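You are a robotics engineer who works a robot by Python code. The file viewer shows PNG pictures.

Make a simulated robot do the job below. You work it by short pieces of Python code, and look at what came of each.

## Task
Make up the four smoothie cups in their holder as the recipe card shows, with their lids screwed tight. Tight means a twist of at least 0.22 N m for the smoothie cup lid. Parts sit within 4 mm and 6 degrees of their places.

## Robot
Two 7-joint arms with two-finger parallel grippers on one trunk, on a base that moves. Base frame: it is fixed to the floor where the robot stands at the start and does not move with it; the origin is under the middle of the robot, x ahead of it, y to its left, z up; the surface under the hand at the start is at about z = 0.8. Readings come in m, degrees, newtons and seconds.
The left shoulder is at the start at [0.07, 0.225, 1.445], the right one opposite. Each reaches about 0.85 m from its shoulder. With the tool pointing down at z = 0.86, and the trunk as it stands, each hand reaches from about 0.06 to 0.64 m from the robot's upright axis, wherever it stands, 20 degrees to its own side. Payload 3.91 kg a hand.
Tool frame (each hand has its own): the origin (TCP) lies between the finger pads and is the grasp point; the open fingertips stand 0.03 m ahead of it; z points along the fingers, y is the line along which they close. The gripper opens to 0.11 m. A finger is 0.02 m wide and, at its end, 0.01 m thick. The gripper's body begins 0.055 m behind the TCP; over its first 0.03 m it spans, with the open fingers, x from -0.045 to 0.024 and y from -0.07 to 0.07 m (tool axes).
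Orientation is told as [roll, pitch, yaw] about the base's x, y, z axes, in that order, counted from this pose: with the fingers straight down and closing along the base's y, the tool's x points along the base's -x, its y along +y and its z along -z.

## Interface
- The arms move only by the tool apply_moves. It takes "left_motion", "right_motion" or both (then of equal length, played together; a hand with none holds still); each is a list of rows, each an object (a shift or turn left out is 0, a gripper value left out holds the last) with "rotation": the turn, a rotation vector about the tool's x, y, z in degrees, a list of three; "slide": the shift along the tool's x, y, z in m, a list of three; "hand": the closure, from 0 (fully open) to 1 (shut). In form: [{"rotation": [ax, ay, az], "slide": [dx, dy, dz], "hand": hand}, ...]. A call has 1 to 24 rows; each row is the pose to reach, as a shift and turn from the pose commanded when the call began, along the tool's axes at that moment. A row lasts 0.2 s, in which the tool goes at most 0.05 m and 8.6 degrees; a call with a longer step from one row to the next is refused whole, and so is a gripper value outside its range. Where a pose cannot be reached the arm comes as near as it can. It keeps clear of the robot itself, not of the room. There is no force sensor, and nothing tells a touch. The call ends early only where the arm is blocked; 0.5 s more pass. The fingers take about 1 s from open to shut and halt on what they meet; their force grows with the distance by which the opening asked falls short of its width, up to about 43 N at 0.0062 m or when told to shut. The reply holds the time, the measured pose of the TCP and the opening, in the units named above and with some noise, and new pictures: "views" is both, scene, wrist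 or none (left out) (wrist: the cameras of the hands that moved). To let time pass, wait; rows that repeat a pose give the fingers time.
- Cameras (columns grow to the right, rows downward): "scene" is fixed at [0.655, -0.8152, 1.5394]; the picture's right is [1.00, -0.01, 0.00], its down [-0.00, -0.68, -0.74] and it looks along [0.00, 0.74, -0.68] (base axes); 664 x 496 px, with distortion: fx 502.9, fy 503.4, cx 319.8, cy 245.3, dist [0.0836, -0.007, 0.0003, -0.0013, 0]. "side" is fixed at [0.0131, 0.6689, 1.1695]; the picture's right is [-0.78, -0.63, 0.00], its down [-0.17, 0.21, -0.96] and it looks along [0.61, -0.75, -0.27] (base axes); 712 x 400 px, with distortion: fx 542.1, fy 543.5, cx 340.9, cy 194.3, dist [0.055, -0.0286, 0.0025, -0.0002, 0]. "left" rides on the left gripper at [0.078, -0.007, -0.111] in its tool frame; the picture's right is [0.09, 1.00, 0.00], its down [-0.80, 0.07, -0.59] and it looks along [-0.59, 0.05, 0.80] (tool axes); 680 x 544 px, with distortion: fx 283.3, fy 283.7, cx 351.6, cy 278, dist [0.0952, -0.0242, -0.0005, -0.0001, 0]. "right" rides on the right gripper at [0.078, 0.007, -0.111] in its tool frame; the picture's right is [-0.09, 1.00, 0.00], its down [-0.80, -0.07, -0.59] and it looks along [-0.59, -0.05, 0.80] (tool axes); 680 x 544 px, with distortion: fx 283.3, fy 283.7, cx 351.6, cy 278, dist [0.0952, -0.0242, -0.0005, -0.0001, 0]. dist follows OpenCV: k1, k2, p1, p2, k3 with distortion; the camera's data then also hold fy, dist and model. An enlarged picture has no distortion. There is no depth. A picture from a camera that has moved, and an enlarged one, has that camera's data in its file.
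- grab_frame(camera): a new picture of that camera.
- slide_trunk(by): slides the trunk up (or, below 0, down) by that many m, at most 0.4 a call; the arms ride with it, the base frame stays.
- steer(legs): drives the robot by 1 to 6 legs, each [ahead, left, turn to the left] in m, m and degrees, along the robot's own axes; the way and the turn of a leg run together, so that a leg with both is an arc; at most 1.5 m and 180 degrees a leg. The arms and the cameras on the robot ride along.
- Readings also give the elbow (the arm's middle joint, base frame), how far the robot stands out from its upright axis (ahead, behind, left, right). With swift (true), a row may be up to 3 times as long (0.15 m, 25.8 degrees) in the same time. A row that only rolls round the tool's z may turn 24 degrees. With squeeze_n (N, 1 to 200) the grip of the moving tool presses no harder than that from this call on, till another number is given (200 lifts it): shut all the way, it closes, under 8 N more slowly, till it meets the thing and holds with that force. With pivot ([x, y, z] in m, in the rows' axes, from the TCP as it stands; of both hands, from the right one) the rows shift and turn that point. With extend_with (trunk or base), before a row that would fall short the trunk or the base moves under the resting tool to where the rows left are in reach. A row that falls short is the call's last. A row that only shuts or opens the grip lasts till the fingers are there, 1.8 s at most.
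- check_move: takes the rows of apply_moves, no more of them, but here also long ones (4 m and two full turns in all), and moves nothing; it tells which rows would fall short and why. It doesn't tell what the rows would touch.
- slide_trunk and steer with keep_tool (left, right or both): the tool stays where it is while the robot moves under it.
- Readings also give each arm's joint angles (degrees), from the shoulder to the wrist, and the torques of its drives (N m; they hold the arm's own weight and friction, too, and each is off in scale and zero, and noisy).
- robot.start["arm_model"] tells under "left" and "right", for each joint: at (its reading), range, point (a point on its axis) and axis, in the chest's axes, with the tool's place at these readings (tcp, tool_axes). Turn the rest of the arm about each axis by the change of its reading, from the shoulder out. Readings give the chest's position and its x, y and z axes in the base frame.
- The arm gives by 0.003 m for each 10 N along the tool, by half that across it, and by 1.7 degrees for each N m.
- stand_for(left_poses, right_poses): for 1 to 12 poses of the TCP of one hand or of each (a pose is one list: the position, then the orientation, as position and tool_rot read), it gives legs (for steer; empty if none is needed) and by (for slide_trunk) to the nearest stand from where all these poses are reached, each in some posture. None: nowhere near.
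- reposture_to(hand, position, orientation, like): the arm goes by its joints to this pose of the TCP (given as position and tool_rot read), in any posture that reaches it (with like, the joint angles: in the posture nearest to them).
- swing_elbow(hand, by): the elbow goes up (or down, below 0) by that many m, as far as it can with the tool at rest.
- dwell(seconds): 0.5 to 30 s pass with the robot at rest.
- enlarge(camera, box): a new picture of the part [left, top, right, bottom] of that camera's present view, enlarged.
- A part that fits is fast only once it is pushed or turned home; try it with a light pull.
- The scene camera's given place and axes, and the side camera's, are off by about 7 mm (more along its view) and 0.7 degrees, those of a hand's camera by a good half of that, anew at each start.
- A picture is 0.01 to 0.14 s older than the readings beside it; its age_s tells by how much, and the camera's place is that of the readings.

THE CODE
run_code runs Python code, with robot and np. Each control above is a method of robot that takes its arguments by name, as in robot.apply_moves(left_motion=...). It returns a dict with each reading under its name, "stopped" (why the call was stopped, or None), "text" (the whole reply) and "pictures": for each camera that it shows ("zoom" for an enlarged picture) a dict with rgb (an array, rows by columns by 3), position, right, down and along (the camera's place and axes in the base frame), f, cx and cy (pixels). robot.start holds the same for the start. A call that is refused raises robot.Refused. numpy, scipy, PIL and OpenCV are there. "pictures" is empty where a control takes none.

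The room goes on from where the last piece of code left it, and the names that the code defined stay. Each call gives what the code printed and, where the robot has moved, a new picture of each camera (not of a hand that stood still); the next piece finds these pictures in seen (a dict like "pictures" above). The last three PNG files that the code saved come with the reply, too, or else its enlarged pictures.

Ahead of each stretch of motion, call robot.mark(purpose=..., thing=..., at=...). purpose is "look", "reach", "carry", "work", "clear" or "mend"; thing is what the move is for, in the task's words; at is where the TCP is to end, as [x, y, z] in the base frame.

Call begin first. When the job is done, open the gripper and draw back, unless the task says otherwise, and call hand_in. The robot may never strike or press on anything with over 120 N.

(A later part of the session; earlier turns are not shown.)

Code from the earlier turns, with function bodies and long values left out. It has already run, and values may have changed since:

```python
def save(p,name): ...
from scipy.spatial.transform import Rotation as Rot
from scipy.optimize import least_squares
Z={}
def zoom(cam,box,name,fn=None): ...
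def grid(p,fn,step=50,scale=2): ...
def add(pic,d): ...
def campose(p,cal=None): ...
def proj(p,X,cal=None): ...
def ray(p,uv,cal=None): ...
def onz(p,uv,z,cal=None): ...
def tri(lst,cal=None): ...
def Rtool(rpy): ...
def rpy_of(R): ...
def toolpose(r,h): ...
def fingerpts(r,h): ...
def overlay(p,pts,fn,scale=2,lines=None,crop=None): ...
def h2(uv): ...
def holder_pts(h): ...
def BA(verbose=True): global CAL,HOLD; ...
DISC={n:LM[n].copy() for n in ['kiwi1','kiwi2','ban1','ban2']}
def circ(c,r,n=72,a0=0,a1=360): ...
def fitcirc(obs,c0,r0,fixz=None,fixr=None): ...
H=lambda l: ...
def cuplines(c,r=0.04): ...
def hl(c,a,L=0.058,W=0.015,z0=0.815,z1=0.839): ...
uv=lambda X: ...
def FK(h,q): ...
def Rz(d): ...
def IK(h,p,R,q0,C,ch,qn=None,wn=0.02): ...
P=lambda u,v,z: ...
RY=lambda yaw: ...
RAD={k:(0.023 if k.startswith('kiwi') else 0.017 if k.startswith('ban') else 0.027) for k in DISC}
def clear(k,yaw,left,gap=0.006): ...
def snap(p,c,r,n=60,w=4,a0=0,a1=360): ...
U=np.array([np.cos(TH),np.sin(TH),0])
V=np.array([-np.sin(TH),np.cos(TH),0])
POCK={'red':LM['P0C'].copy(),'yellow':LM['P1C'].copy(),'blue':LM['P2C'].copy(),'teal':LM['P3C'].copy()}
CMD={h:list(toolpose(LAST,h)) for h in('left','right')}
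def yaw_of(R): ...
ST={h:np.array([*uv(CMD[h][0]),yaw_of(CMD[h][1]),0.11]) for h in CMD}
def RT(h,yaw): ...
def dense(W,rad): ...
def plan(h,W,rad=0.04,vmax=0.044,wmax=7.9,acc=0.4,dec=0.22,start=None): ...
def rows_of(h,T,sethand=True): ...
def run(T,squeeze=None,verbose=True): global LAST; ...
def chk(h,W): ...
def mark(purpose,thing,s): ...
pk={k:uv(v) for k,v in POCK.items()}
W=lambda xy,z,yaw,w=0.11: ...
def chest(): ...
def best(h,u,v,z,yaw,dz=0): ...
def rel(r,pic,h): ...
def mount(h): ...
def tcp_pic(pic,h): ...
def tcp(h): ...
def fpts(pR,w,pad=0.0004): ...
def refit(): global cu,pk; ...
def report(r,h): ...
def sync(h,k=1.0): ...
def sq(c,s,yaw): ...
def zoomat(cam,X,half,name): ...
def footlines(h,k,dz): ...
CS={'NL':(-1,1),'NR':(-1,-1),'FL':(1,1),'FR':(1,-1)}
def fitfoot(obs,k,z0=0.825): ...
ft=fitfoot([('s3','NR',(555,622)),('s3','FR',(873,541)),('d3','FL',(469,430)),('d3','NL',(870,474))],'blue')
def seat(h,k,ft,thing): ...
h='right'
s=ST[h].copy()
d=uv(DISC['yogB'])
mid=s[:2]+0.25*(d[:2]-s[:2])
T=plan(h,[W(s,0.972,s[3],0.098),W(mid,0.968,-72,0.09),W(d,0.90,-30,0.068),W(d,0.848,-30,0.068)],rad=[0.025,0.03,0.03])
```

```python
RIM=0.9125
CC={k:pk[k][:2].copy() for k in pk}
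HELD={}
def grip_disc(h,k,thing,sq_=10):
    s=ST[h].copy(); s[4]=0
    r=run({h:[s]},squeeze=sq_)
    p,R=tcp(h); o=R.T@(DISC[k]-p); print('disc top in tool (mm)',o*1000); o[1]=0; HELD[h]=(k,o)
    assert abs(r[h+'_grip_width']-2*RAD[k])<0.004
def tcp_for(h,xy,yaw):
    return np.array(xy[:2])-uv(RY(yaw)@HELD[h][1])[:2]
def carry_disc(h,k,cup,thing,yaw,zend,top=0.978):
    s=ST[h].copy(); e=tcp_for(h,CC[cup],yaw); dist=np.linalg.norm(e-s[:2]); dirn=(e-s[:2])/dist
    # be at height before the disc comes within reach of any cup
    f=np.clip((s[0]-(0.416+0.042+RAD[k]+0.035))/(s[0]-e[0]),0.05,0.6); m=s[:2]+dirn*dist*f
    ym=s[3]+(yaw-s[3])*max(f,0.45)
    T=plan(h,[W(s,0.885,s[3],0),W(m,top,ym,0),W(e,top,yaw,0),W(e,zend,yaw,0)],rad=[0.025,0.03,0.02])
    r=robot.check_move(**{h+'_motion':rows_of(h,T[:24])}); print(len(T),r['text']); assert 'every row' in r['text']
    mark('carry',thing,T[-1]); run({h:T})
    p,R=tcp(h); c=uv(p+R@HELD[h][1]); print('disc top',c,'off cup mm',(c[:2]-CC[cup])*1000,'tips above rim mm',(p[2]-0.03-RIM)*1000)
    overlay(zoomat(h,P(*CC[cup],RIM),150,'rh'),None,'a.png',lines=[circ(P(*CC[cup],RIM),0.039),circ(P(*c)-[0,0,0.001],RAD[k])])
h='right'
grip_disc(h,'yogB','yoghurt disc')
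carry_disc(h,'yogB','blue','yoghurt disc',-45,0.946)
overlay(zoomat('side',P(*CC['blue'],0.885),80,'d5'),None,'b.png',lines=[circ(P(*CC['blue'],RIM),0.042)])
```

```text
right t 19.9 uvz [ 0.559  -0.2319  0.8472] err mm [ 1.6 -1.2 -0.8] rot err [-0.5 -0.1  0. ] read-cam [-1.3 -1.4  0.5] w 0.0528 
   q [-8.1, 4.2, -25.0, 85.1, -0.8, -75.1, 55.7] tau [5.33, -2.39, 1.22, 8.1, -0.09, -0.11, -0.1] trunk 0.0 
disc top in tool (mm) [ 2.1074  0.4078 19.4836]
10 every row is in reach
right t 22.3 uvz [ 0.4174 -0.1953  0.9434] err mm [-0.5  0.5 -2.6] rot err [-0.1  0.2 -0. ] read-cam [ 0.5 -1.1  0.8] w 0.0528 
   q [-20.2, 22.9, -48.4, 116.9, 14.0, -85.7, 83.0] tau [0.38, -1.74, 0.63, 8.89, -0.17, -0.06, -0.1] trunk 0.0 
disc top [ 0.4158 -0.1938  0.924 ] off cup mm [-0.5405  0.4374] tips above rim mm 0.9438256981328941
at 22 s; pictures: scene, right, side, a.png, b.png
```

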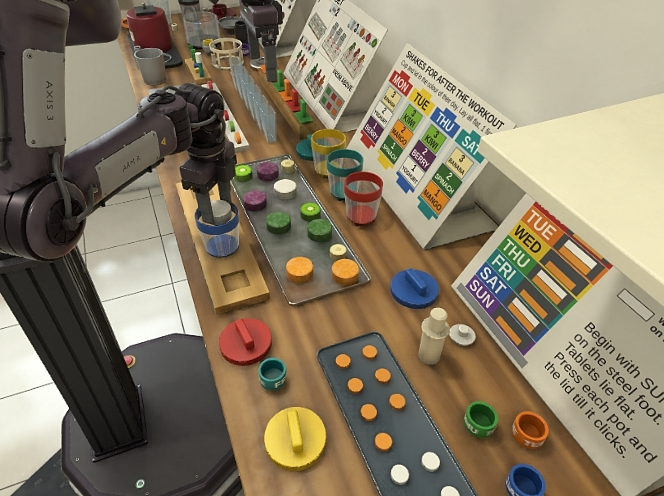

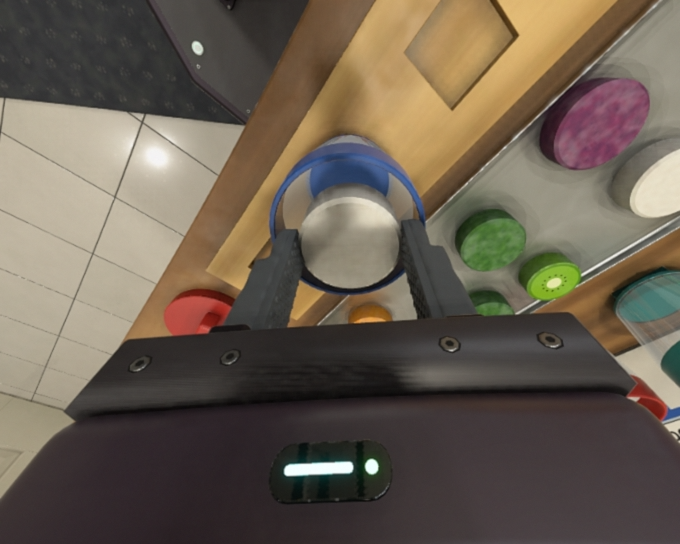

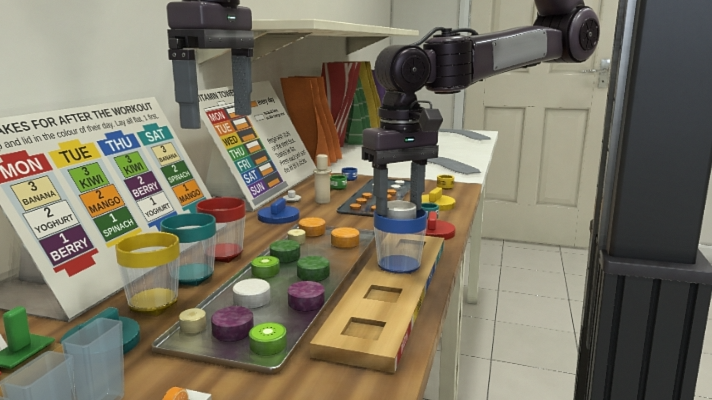

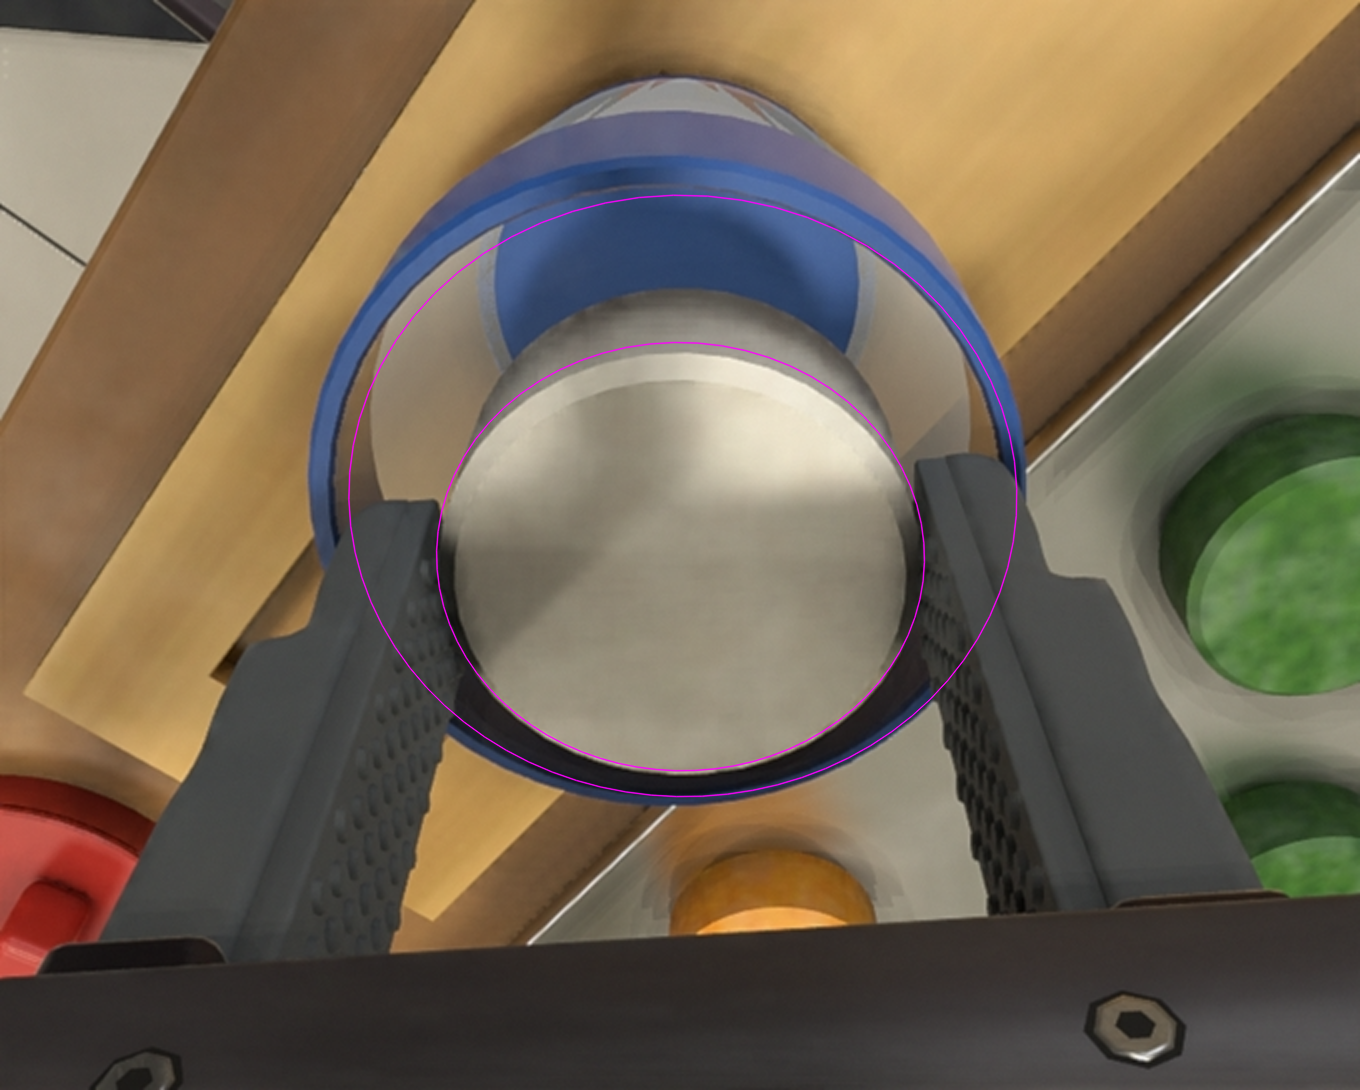

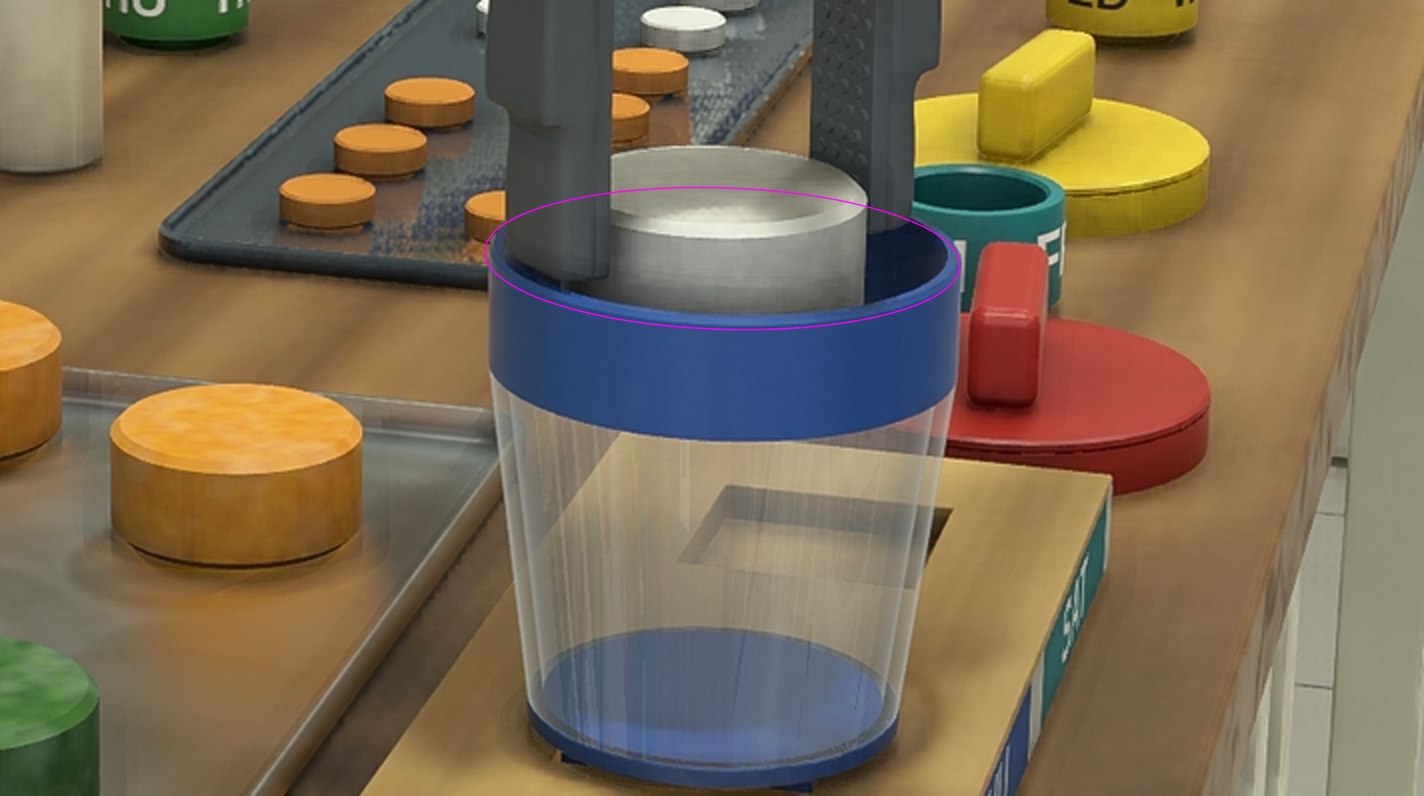

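```python
def toolcam(pic,h):
    # picture re-expressed in the tool frame (z flipped into a level frame: X=tool x, Y=-tool y, Z=-tool z)
    a,B=mount(h); F=np.diag([1.,-1,-1]); q=dict(pic); q['position']=F@a; Bq=F@B; q['right'],q['down'],q['along']=Bq[:,0],Bq[:,1],Bq[:,2]; return q
q=toolcam(Z['rh'],'right')
ci,ri,e=fitcirc([(q,H([(670,184),(329,470),(1004,440),(690,798),(450,245),(880,237),(375,320),(960,320)]))],[0,0,-0.031],0.039,fixr=0.039); print('inner',ci*1000,e)
co,ro,e=fitcirc([(q,H([(670,156),(310,470),(1026,470),(690,806),(520,768),(860,760)]))],[0,0,-0.031],0.042,fixr=0.042); print('outer',co*1000,e)
cd,rd,e=fitcirc([(q,H([(680,352),(685,773),(500,425),(850,410),(520,715),(850,708)]))],[0,0,-0.021],0.027,fixz=-0.0215); print('disc',cd*1000,rd,e)
g=toolcam(Z['r5'],'right'); print('disc before grip',fitcirc([(g,H([(685,293),(428,515),(941,515),(685,742)]))],[0,0,-0.021],0.027,fixz=-0.0215))
F=np.diag([1.,-1,-1])
fp=[F@v for v in fpts((np.zeros(3),np.eye(3)),0.0528).values()]
overlay(q,fp,'a.png',lines=[circ(ci,0.039),circ(co,0.042),circ(cd,rd)])
overlay(zoomat('scene',P(*CC['blue'],0.915),40,'s6'),list(fpts(tcp('right'),0.0528).values()),'b.png',lines=[circ(P(*CC['blue'],RIM),0.042),circ(P(*CC['blue'],RIM),0.039)])
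```

```text
inner [  4.1854   0.9733 -27.3783] 1.8256113767454814
outer [  1.8984   1.375  -32.0754] 1.2312355981985408
disc [  0.9405  -0.1757 -21.5   ] 0.02681377024460845 0.6758851117397906
disc before grip (array([ 0.0007, -0.0008, -0.0215]), np.float64(0.026918120382691448), np.float64(0.06560422565168637))
at 22 s; pictures: a.png, b.png
```

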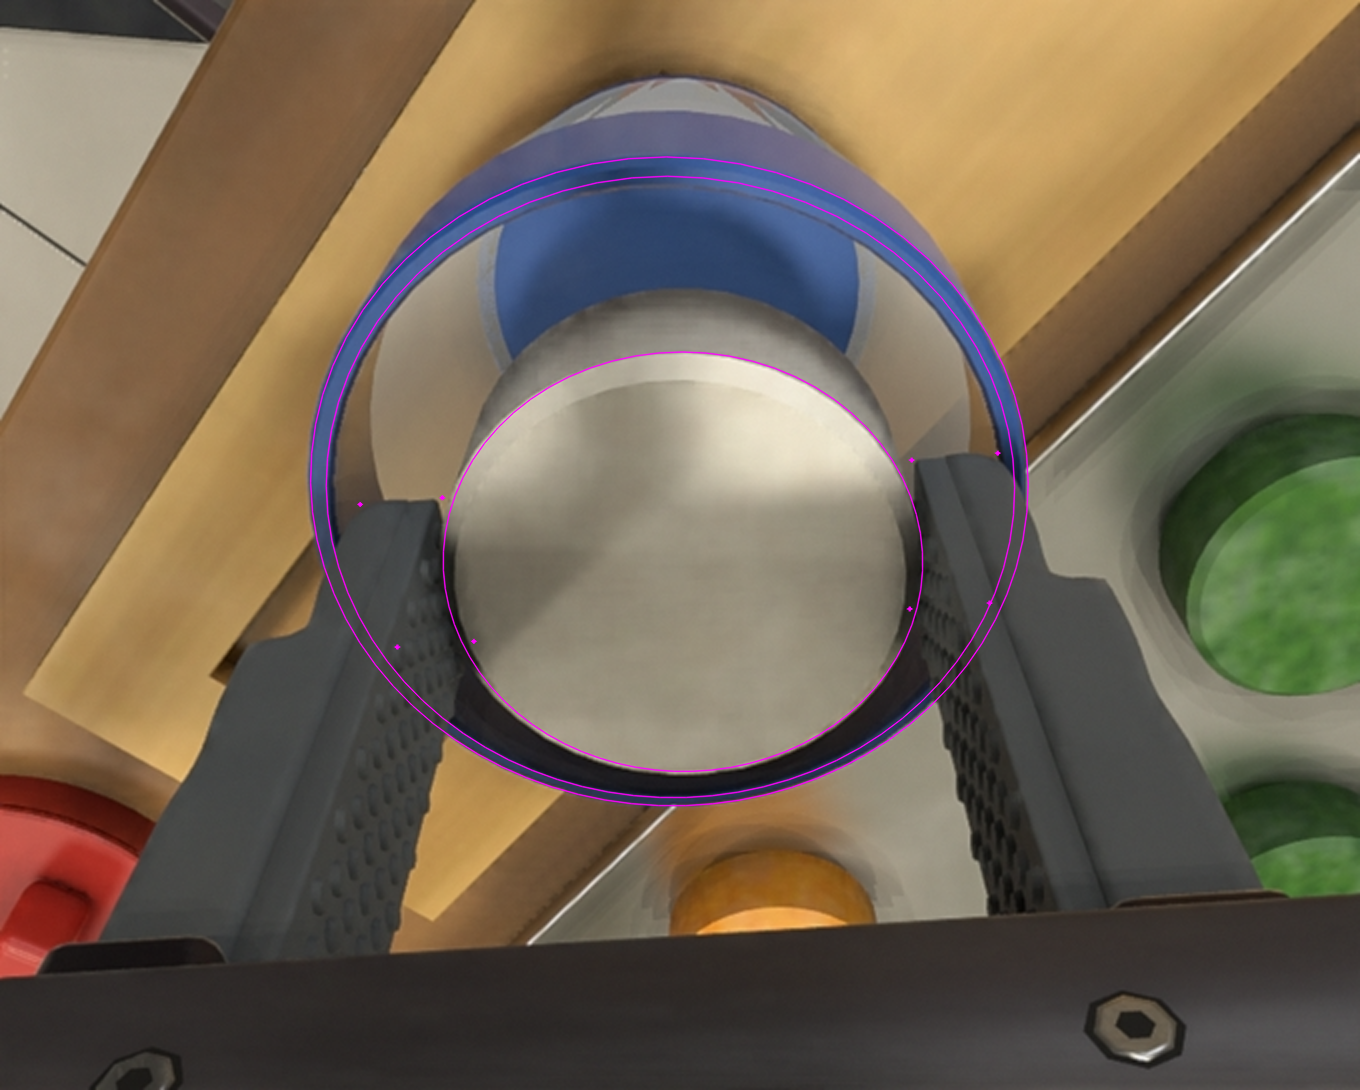

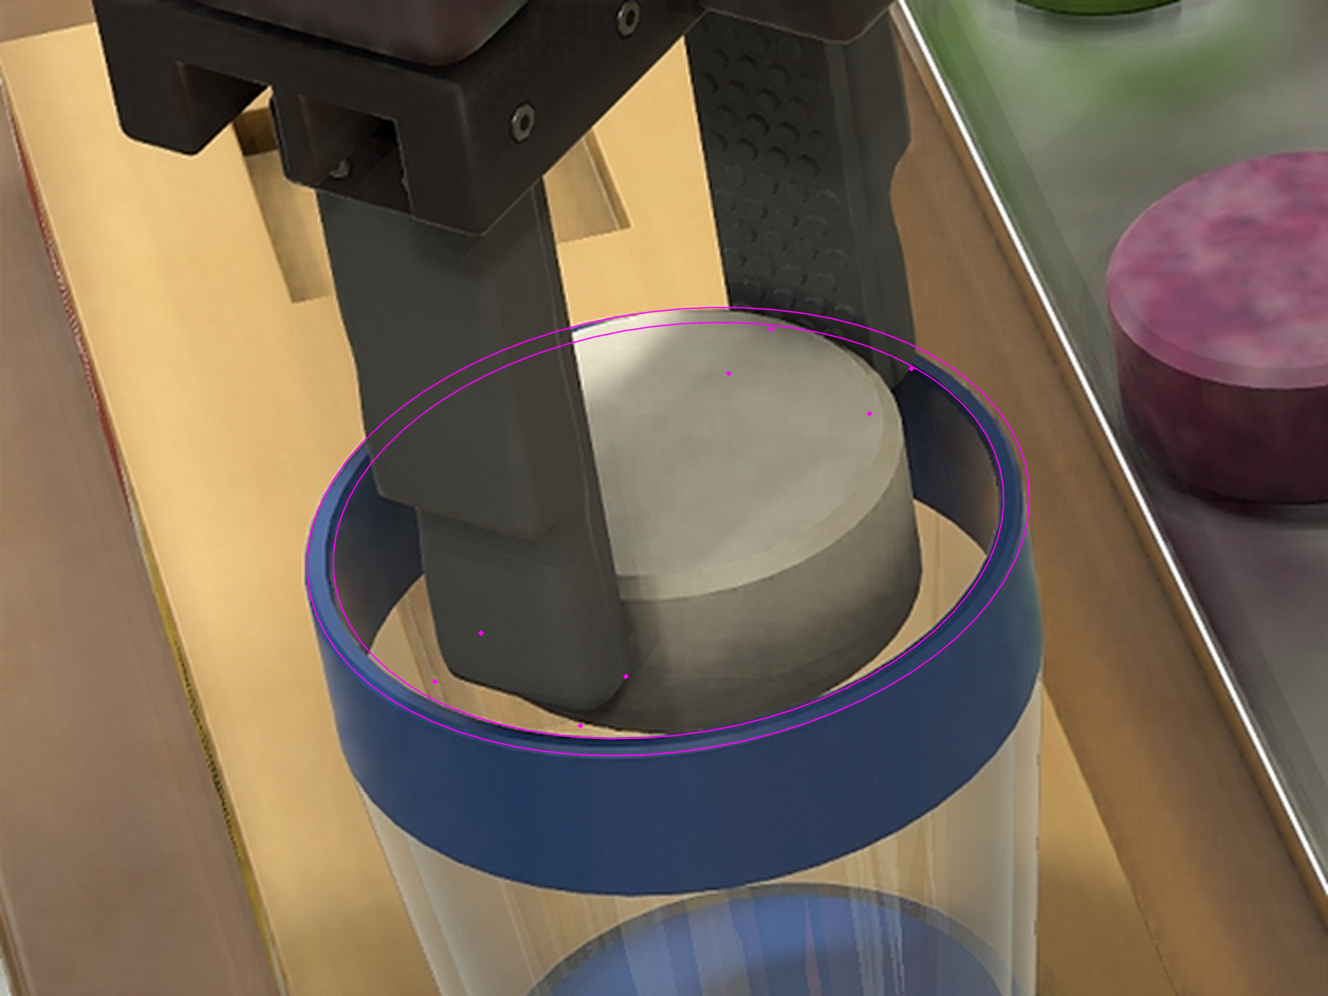

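```python
h='right'; s=ST[h].copy(); dlt=uv(CMD[h][1]@np.array([0.001,-0.0015,0])); s[:2]+=dlt[:2]
mark('carry','yoghurt disc',s)
run({h:[s]},verbose=False)
s2=s.copy(); s2[4]=0.062; run({h:[s2]})
def look_cup(cup,h=None):
    overlay(zoomat('side',P(*CC[cup],0.865),70,'dc'),None,'b.png',lines=[circ(P(*CC[cup],RIM),0.042)])
    overlay(zoomat('scene',P(*CC[cup],0.87),50,'scp'),None,'c.png',lines=[circ(P(*CC[cup],RIM),0.042)])
    if h: overlay(zoomat(h,P(*CC[cup],0.87),110,'rh'),None,'a.png')
look_cup('blue',h)
```

```text
right t 23.3 uvz [ 0.4164 -0.1954  0.9445] err mm [ 0.3  0.8 -1.5] rot err [-0.3 -0.3  0.1] read-cam [ 0.1  0.  -0.1] w 0.0619 
   q [-19.5, 23.8, -49.6, 117.1, 14.3, -85.6, 83.9] tau [0.4, -1.56, 0.67, 8.76, -0.08, -0.12, -0.07] trunk 0.0
at 24 s; pictures: scene, right, side, b.png, c.png, a.png
```

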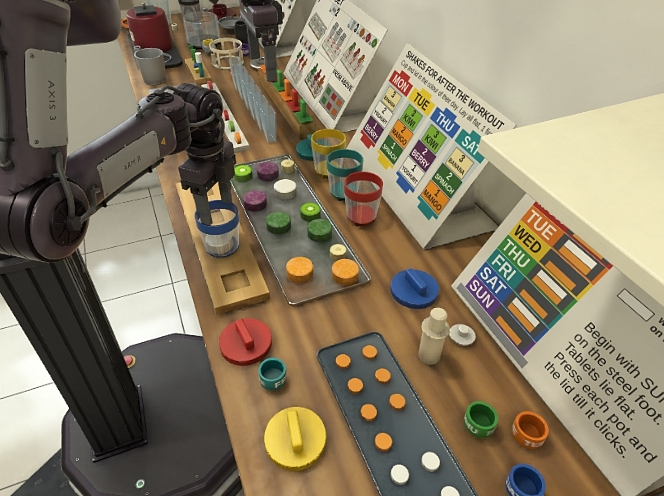

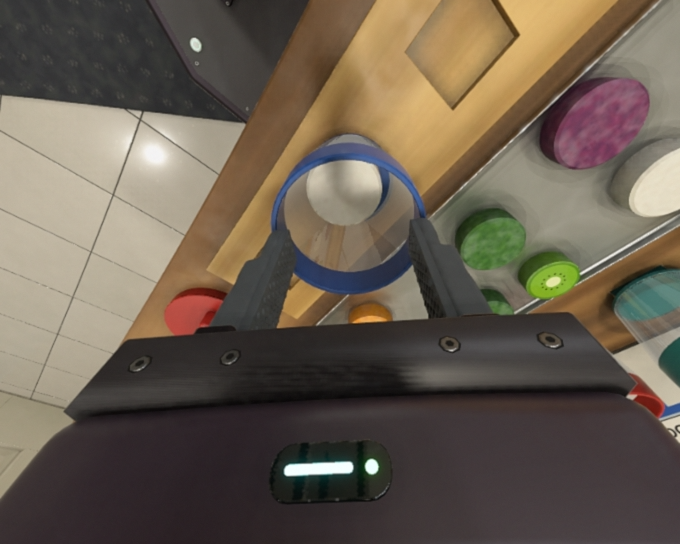

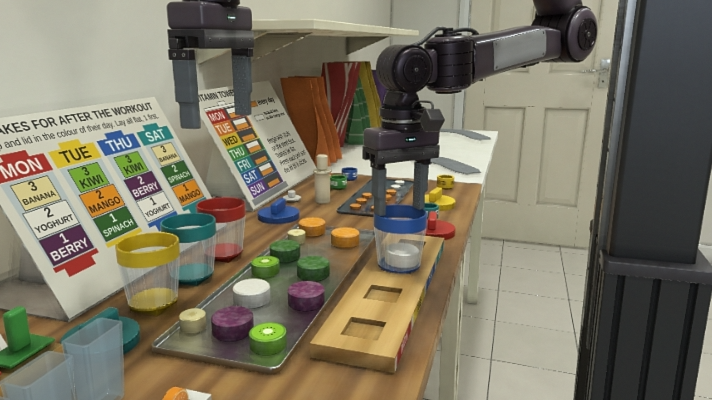

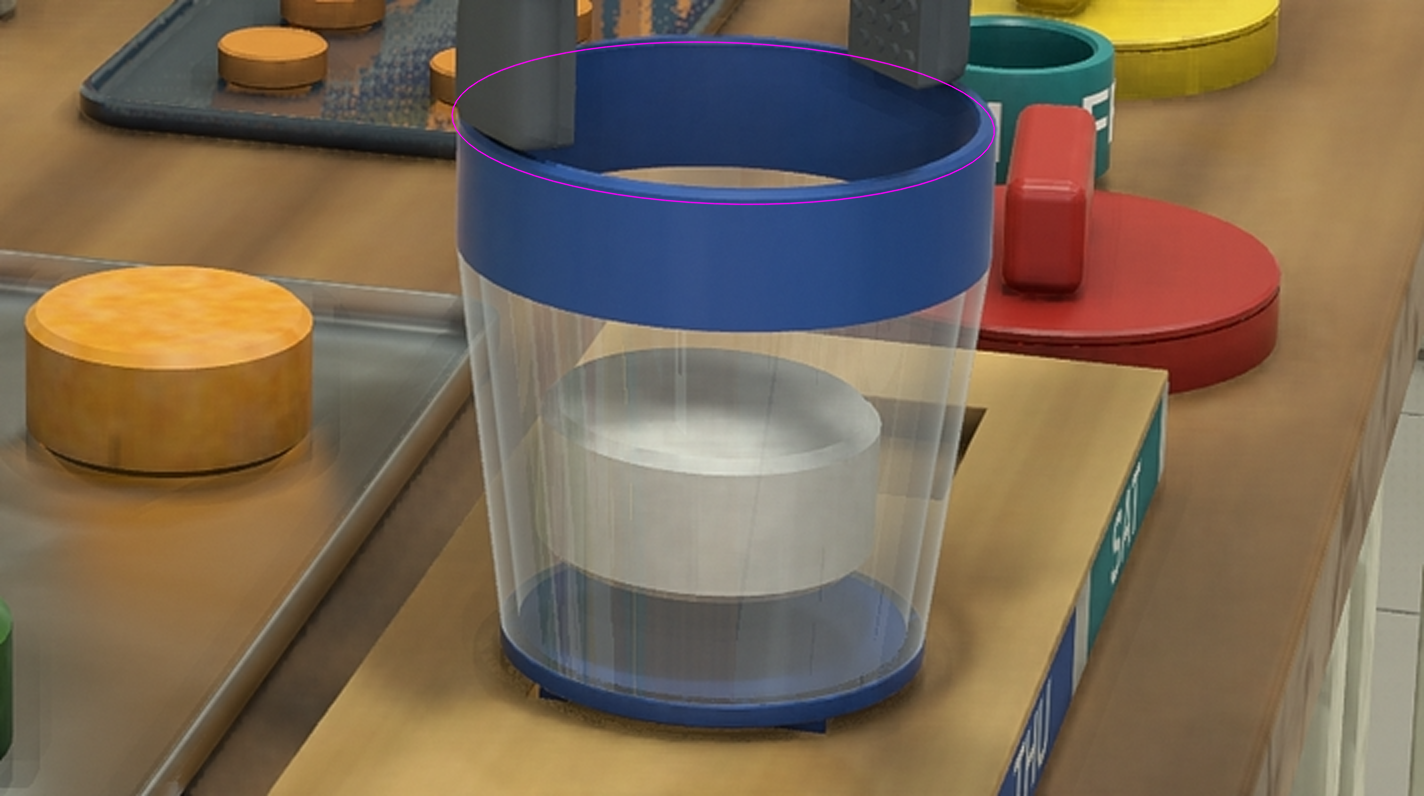

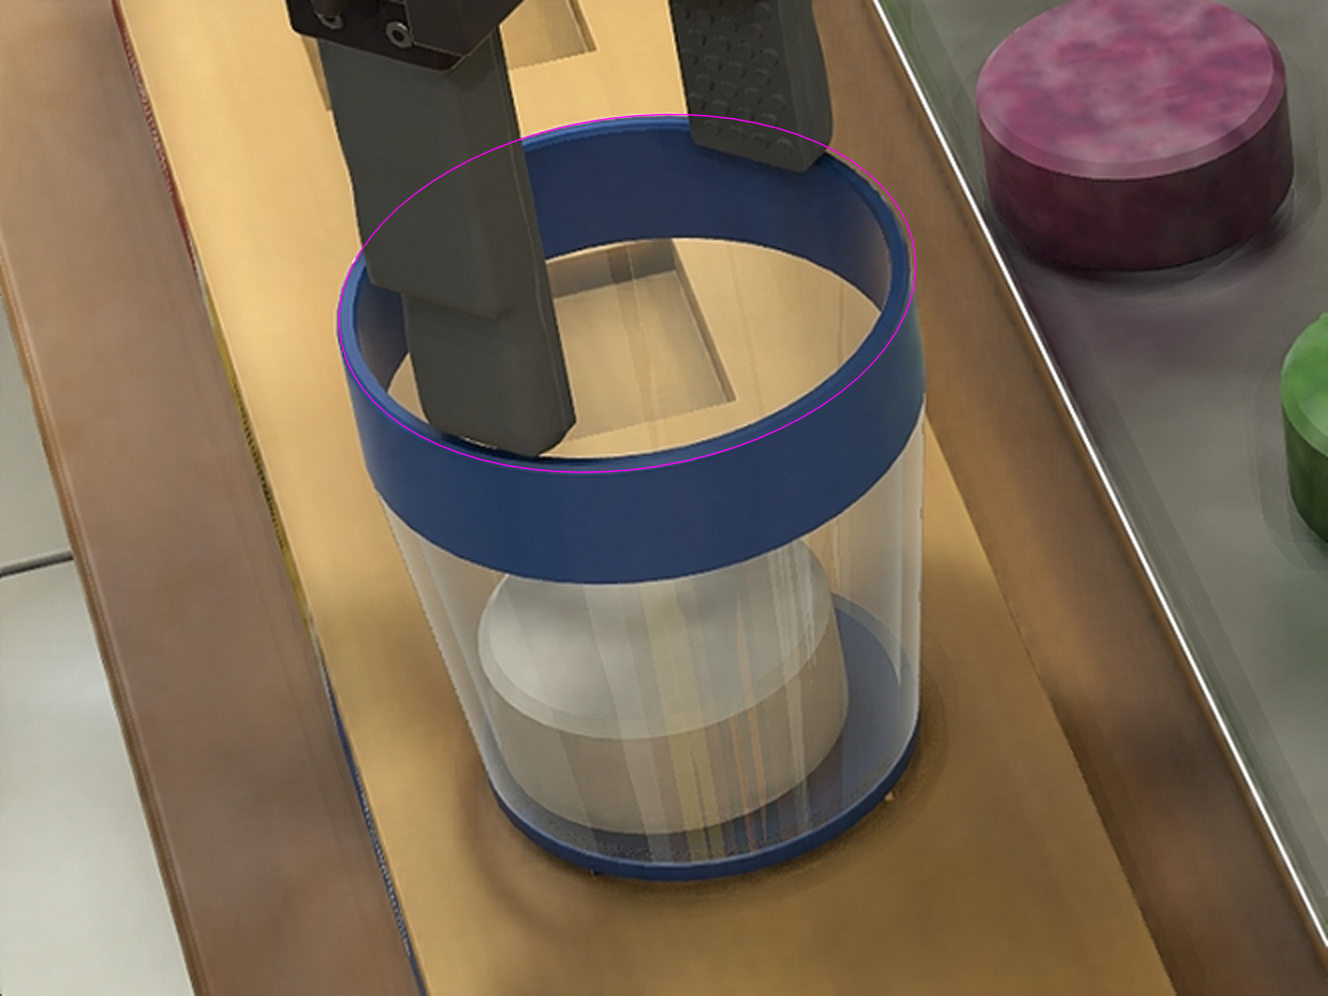

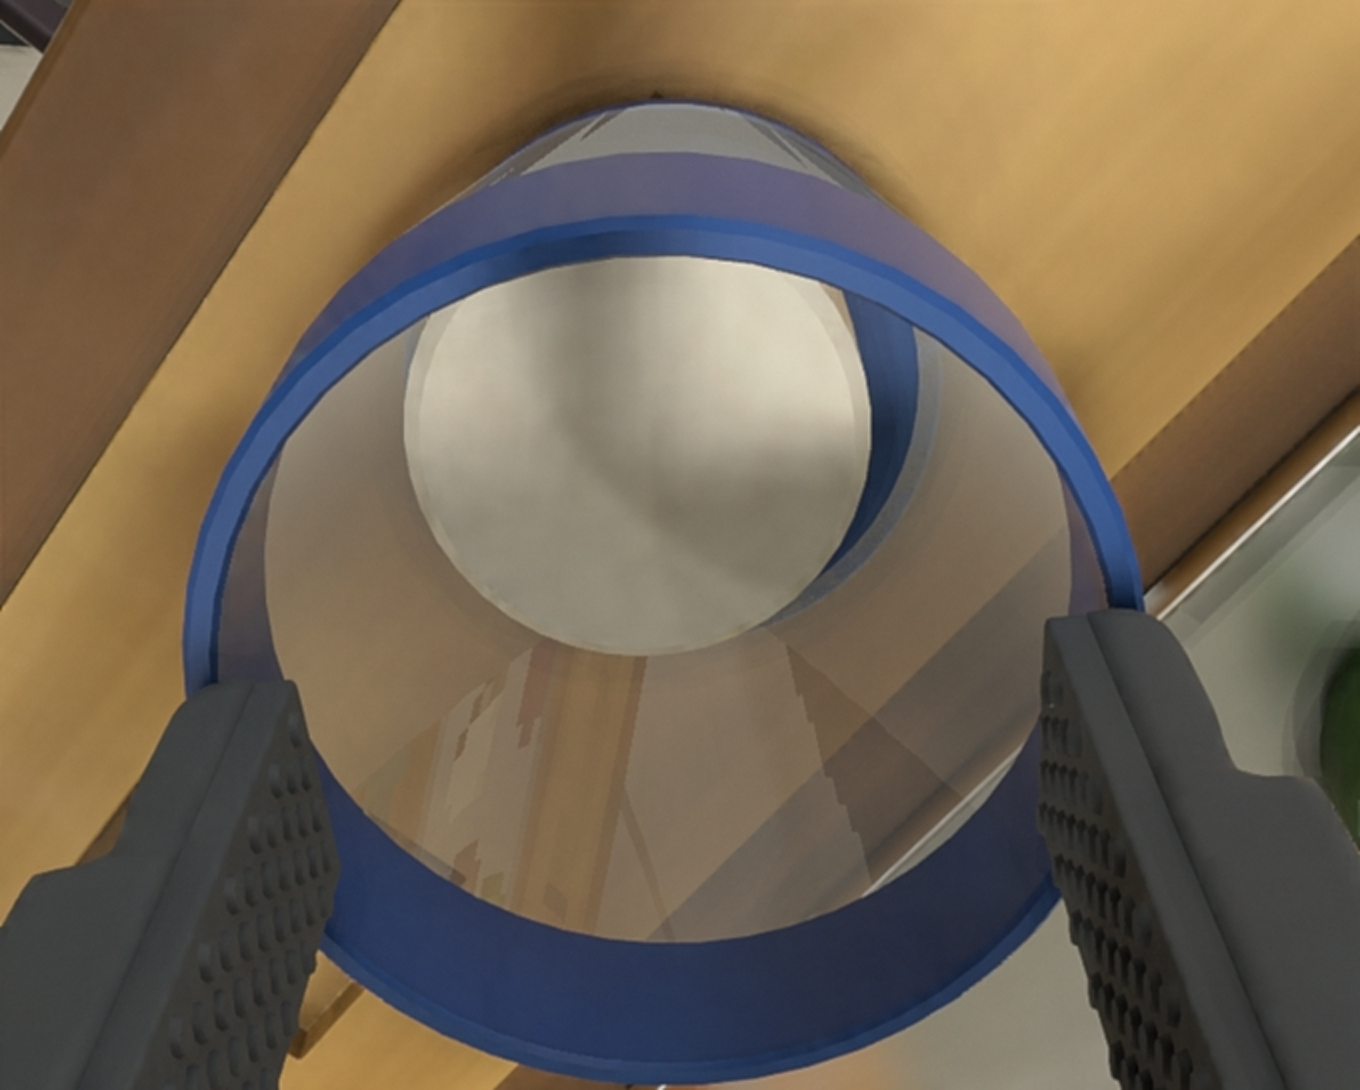

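```python
FLOOR=0.8265
def rings(cup,n=1,hs=(0.0225,0.0225,0.02),rs=(0.027,0.027,0.023)):
    L=[circ(P(*CC[cup],RIM),0.042)]; z=FLOOR
    for i in range(n):
        z+=hs[i]; L.append(circ(P(*CC[cup],z-0.0015),rs[i]))
    return L
overlay(zoomat('side',P(*CC['blue'],0.865),70,'dc'),None,'b.png',lines=rings('blue'))
overlay(zoomat('scene',P(*CC['blue'],0.87),50,'scp'),None,'c.png',lines=rings('blue'))
overlay(zoomat('right',P(*CC['blue'],0.87),110,'rh'),None,'a.png',lines=rings('blue'))
c,rr,e=fitcirc([('rh',H([(404,420),(872,420),(640,656),(470,580),(800,597)]))],P(*CC['blue'],0.8475),0.027,fixz=0.8475); print(uv(c),(uv(c)[:2]-CC['blue'])*1000,rr,e)
```

```text
[ 0.4107 -0.1961  0.8475] [-5.6142 -1.8539] 0.027230031172124757 0.45928194818761026
at 24 s; pictures: b.png, c.png, a.png
```

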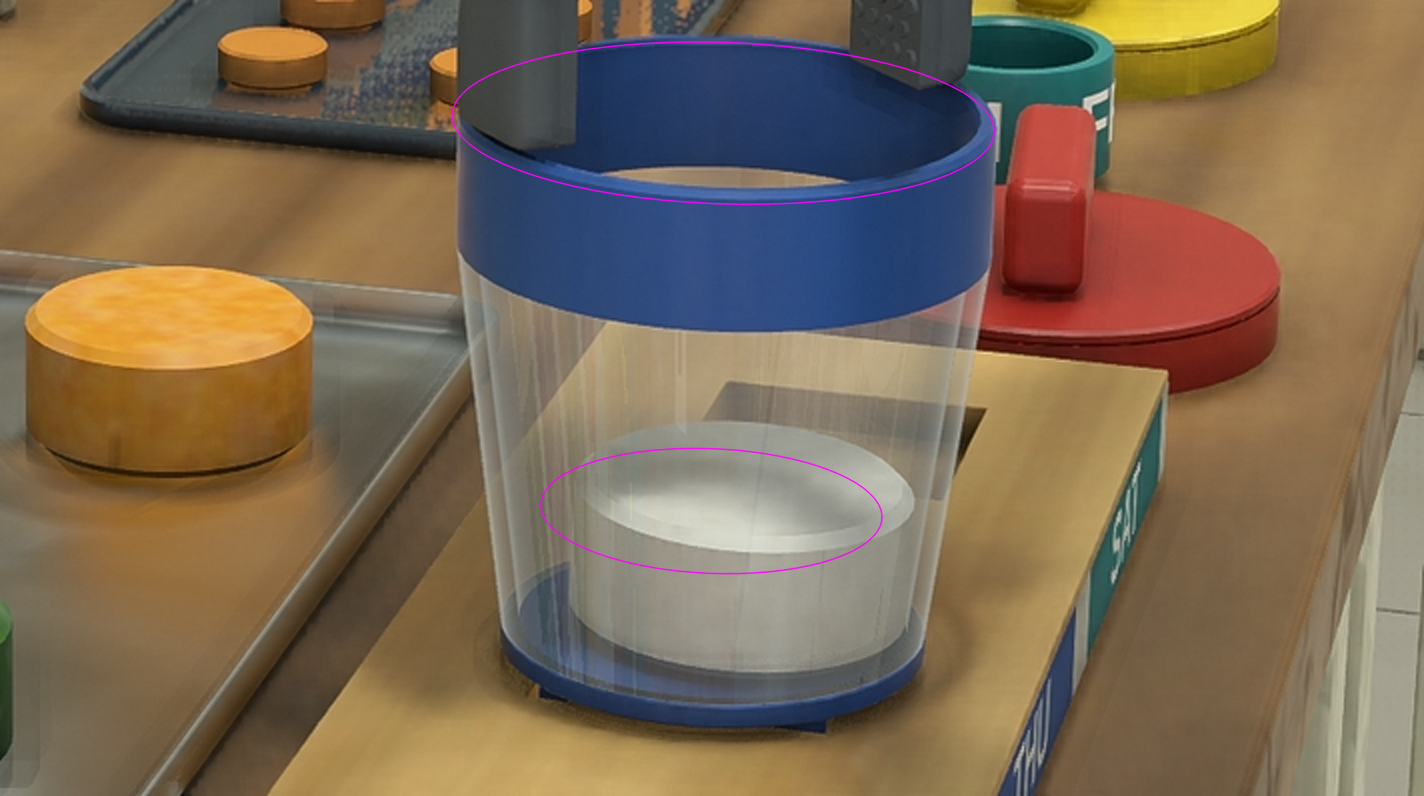

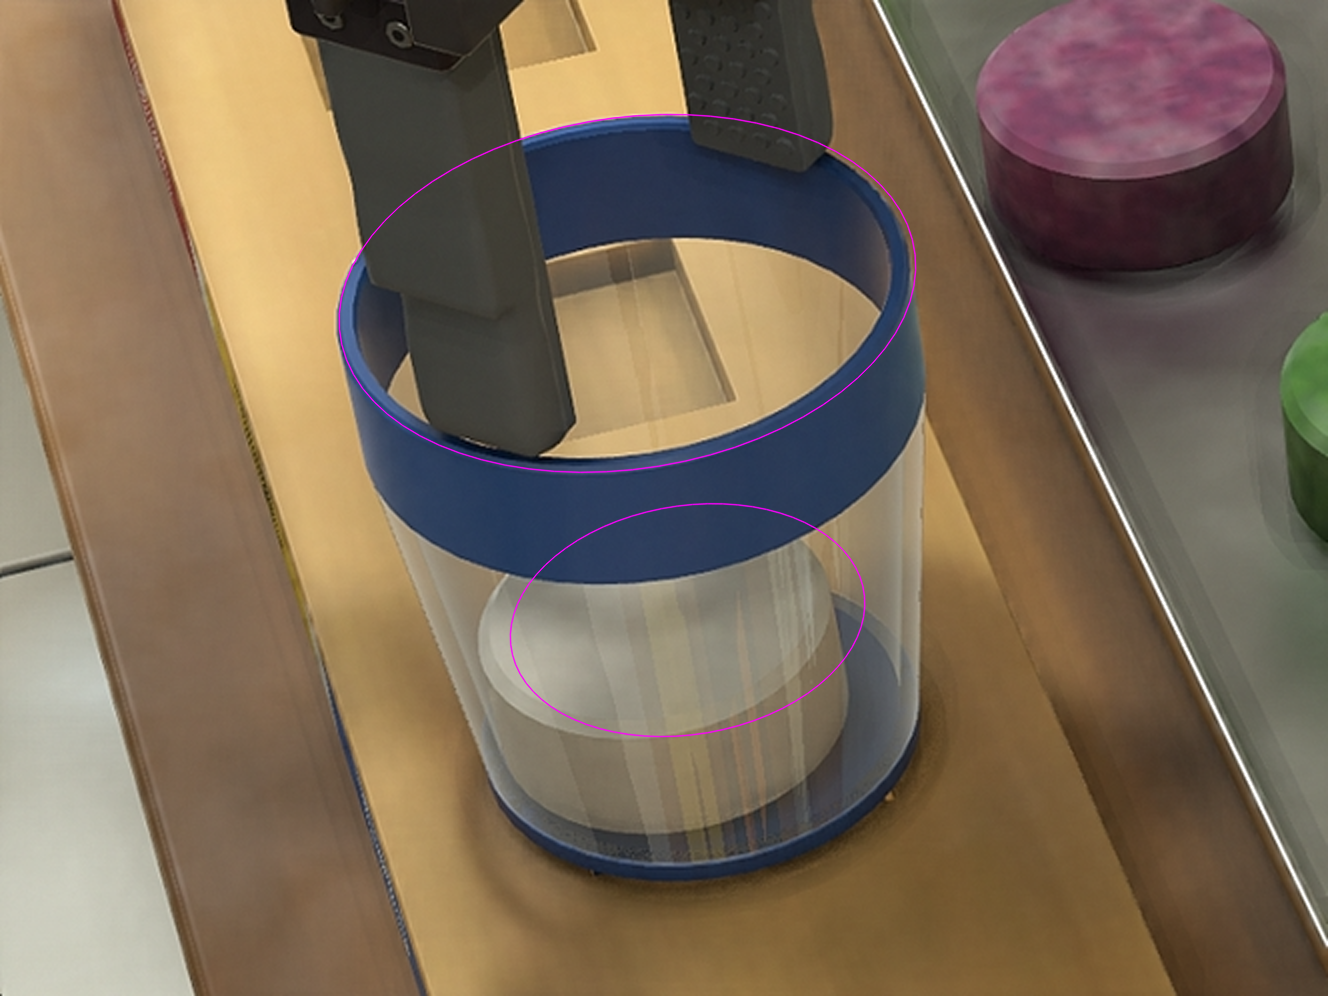

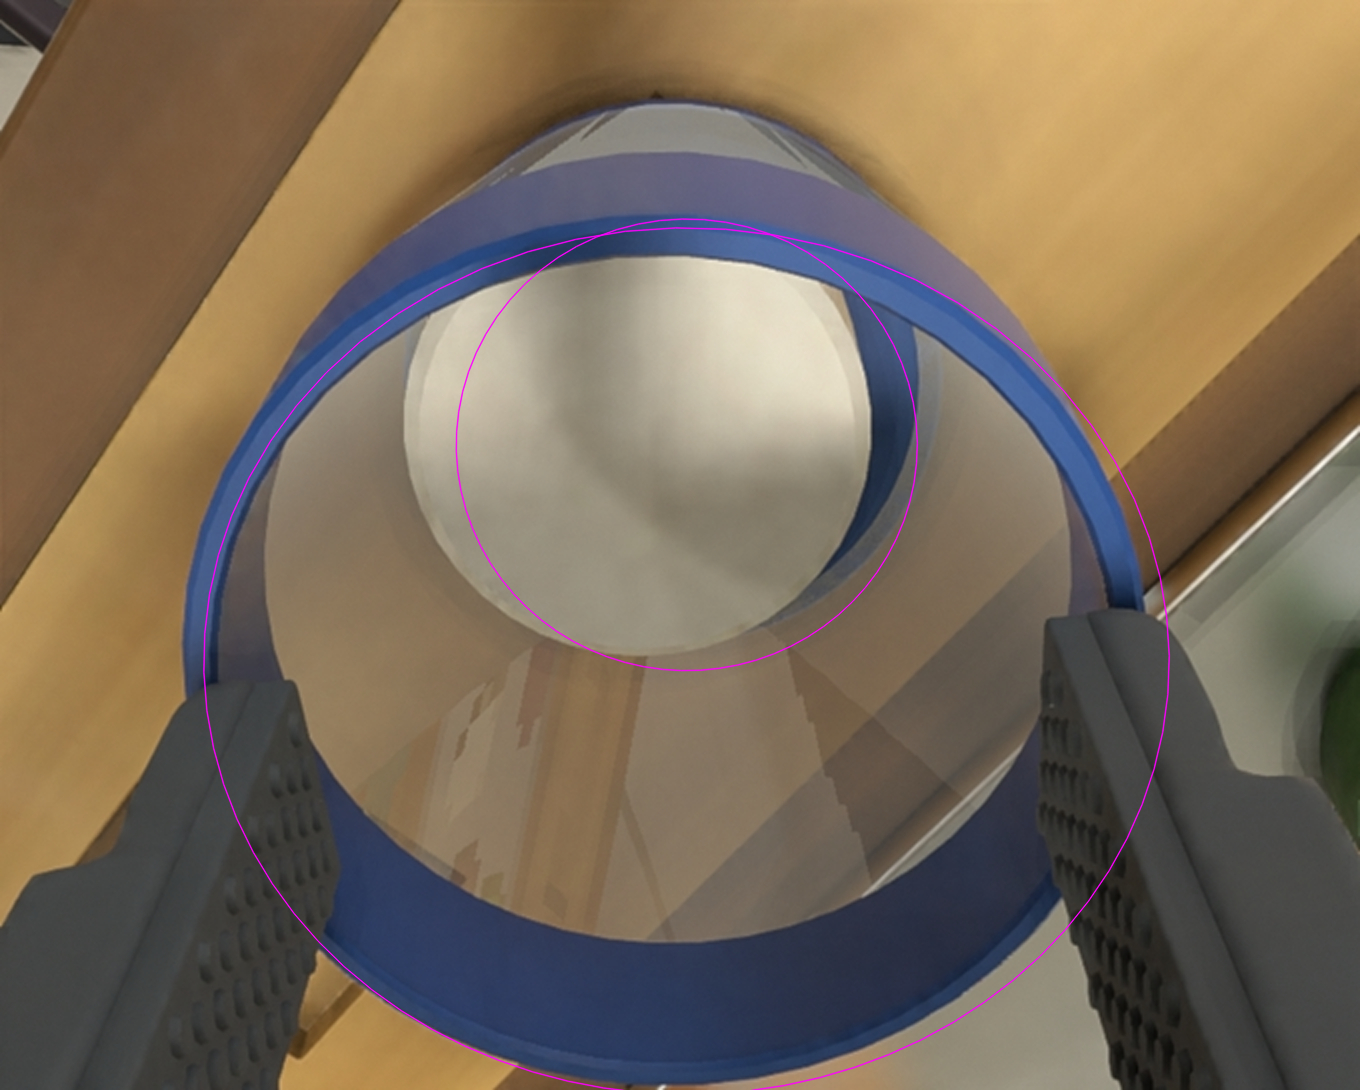

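```python
def circ3(c,r,tu,tv,n=72):
    Rr=Rot.from_rotvec(np.radians(tu)*U+np.radians(tv)*V).as_matrix(); return np.array(c)+circ([0,0,0],r,n)@Rr.T
def fit3(obs,c0,r):
    def f(x):
        res=[]
        for pic,pts,dz,rr in obs:
            p=Z[pic] if isinstance(pic,str) else pic
            Rr=Rot.from_rotvec(np.radians(x[3])*U+np.radians(x[4])*V).as_matrix()
            C=proj(p,circ3(P(*x[:3])+Rr[:,2]*dz,rr or r,x[3],x[4],721))
            for q_ in pts:
                d=C-q_; i=np.argmin((d[:-1]**2).sum(1)); t=C[i+1]-C[i]; t/=np.linalg.norm(t); res.append(d[i,0]*t[1]-d[i,1]*t[0])
        return np.array(res)
    s=least_squares(f,list(c0)+[0.1,0.1],x_scale=[.001,.001,.001,1,1],diff_step=1e-3); return s.x,np.sqrt(np.mean(s.fun**2))
zoom('side',[372,232,428,278],'dz'); grid(Z['dz'],'a.png')
zoom('scene',[198,222,246,262],'sz'); grid(Z['sz'],'b.png')
x,e=fit3([('dc',H([(577,478),(915,500),(730,421),(765,552),(620,440),(860,540),(640,525),(860,450)]),0,None),('scp',H([(478,645),(832,600),(630,738),(520,712),(760,705)]),0,None)],[0.411,-0.195,0.85],0.027); print(x,e)
print(uv(fitcirc([('dc',H([(458,108),(995,126),(700,36),(745,200)])),('scp',H([(339,325),(914,265),(670,117),(585,471)]))],P(*CC['blue'],RIM),0.042)[0]))
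c,rr,e=fitcirc([('dc',H([(500,632),(926,640),(740,702),(560,680),(880,682)])),('scp',H([(680,865),(520,812),(860,805)]))],P(*CC['blue'],0.827),0.034); print('floor',uv(c),rr,e)
```

```text
[ 0.4113 -0.1969  0.8512  0.3115 -1.7716] 0.9571355161531262
[ 0.4161 -0.1952  0.913 ]
floor [ 0.4161 -0.1948  0.8282] 0.034266801943064494 1.1087667343858545
at 24 s; pictures: a.png, b.png
```

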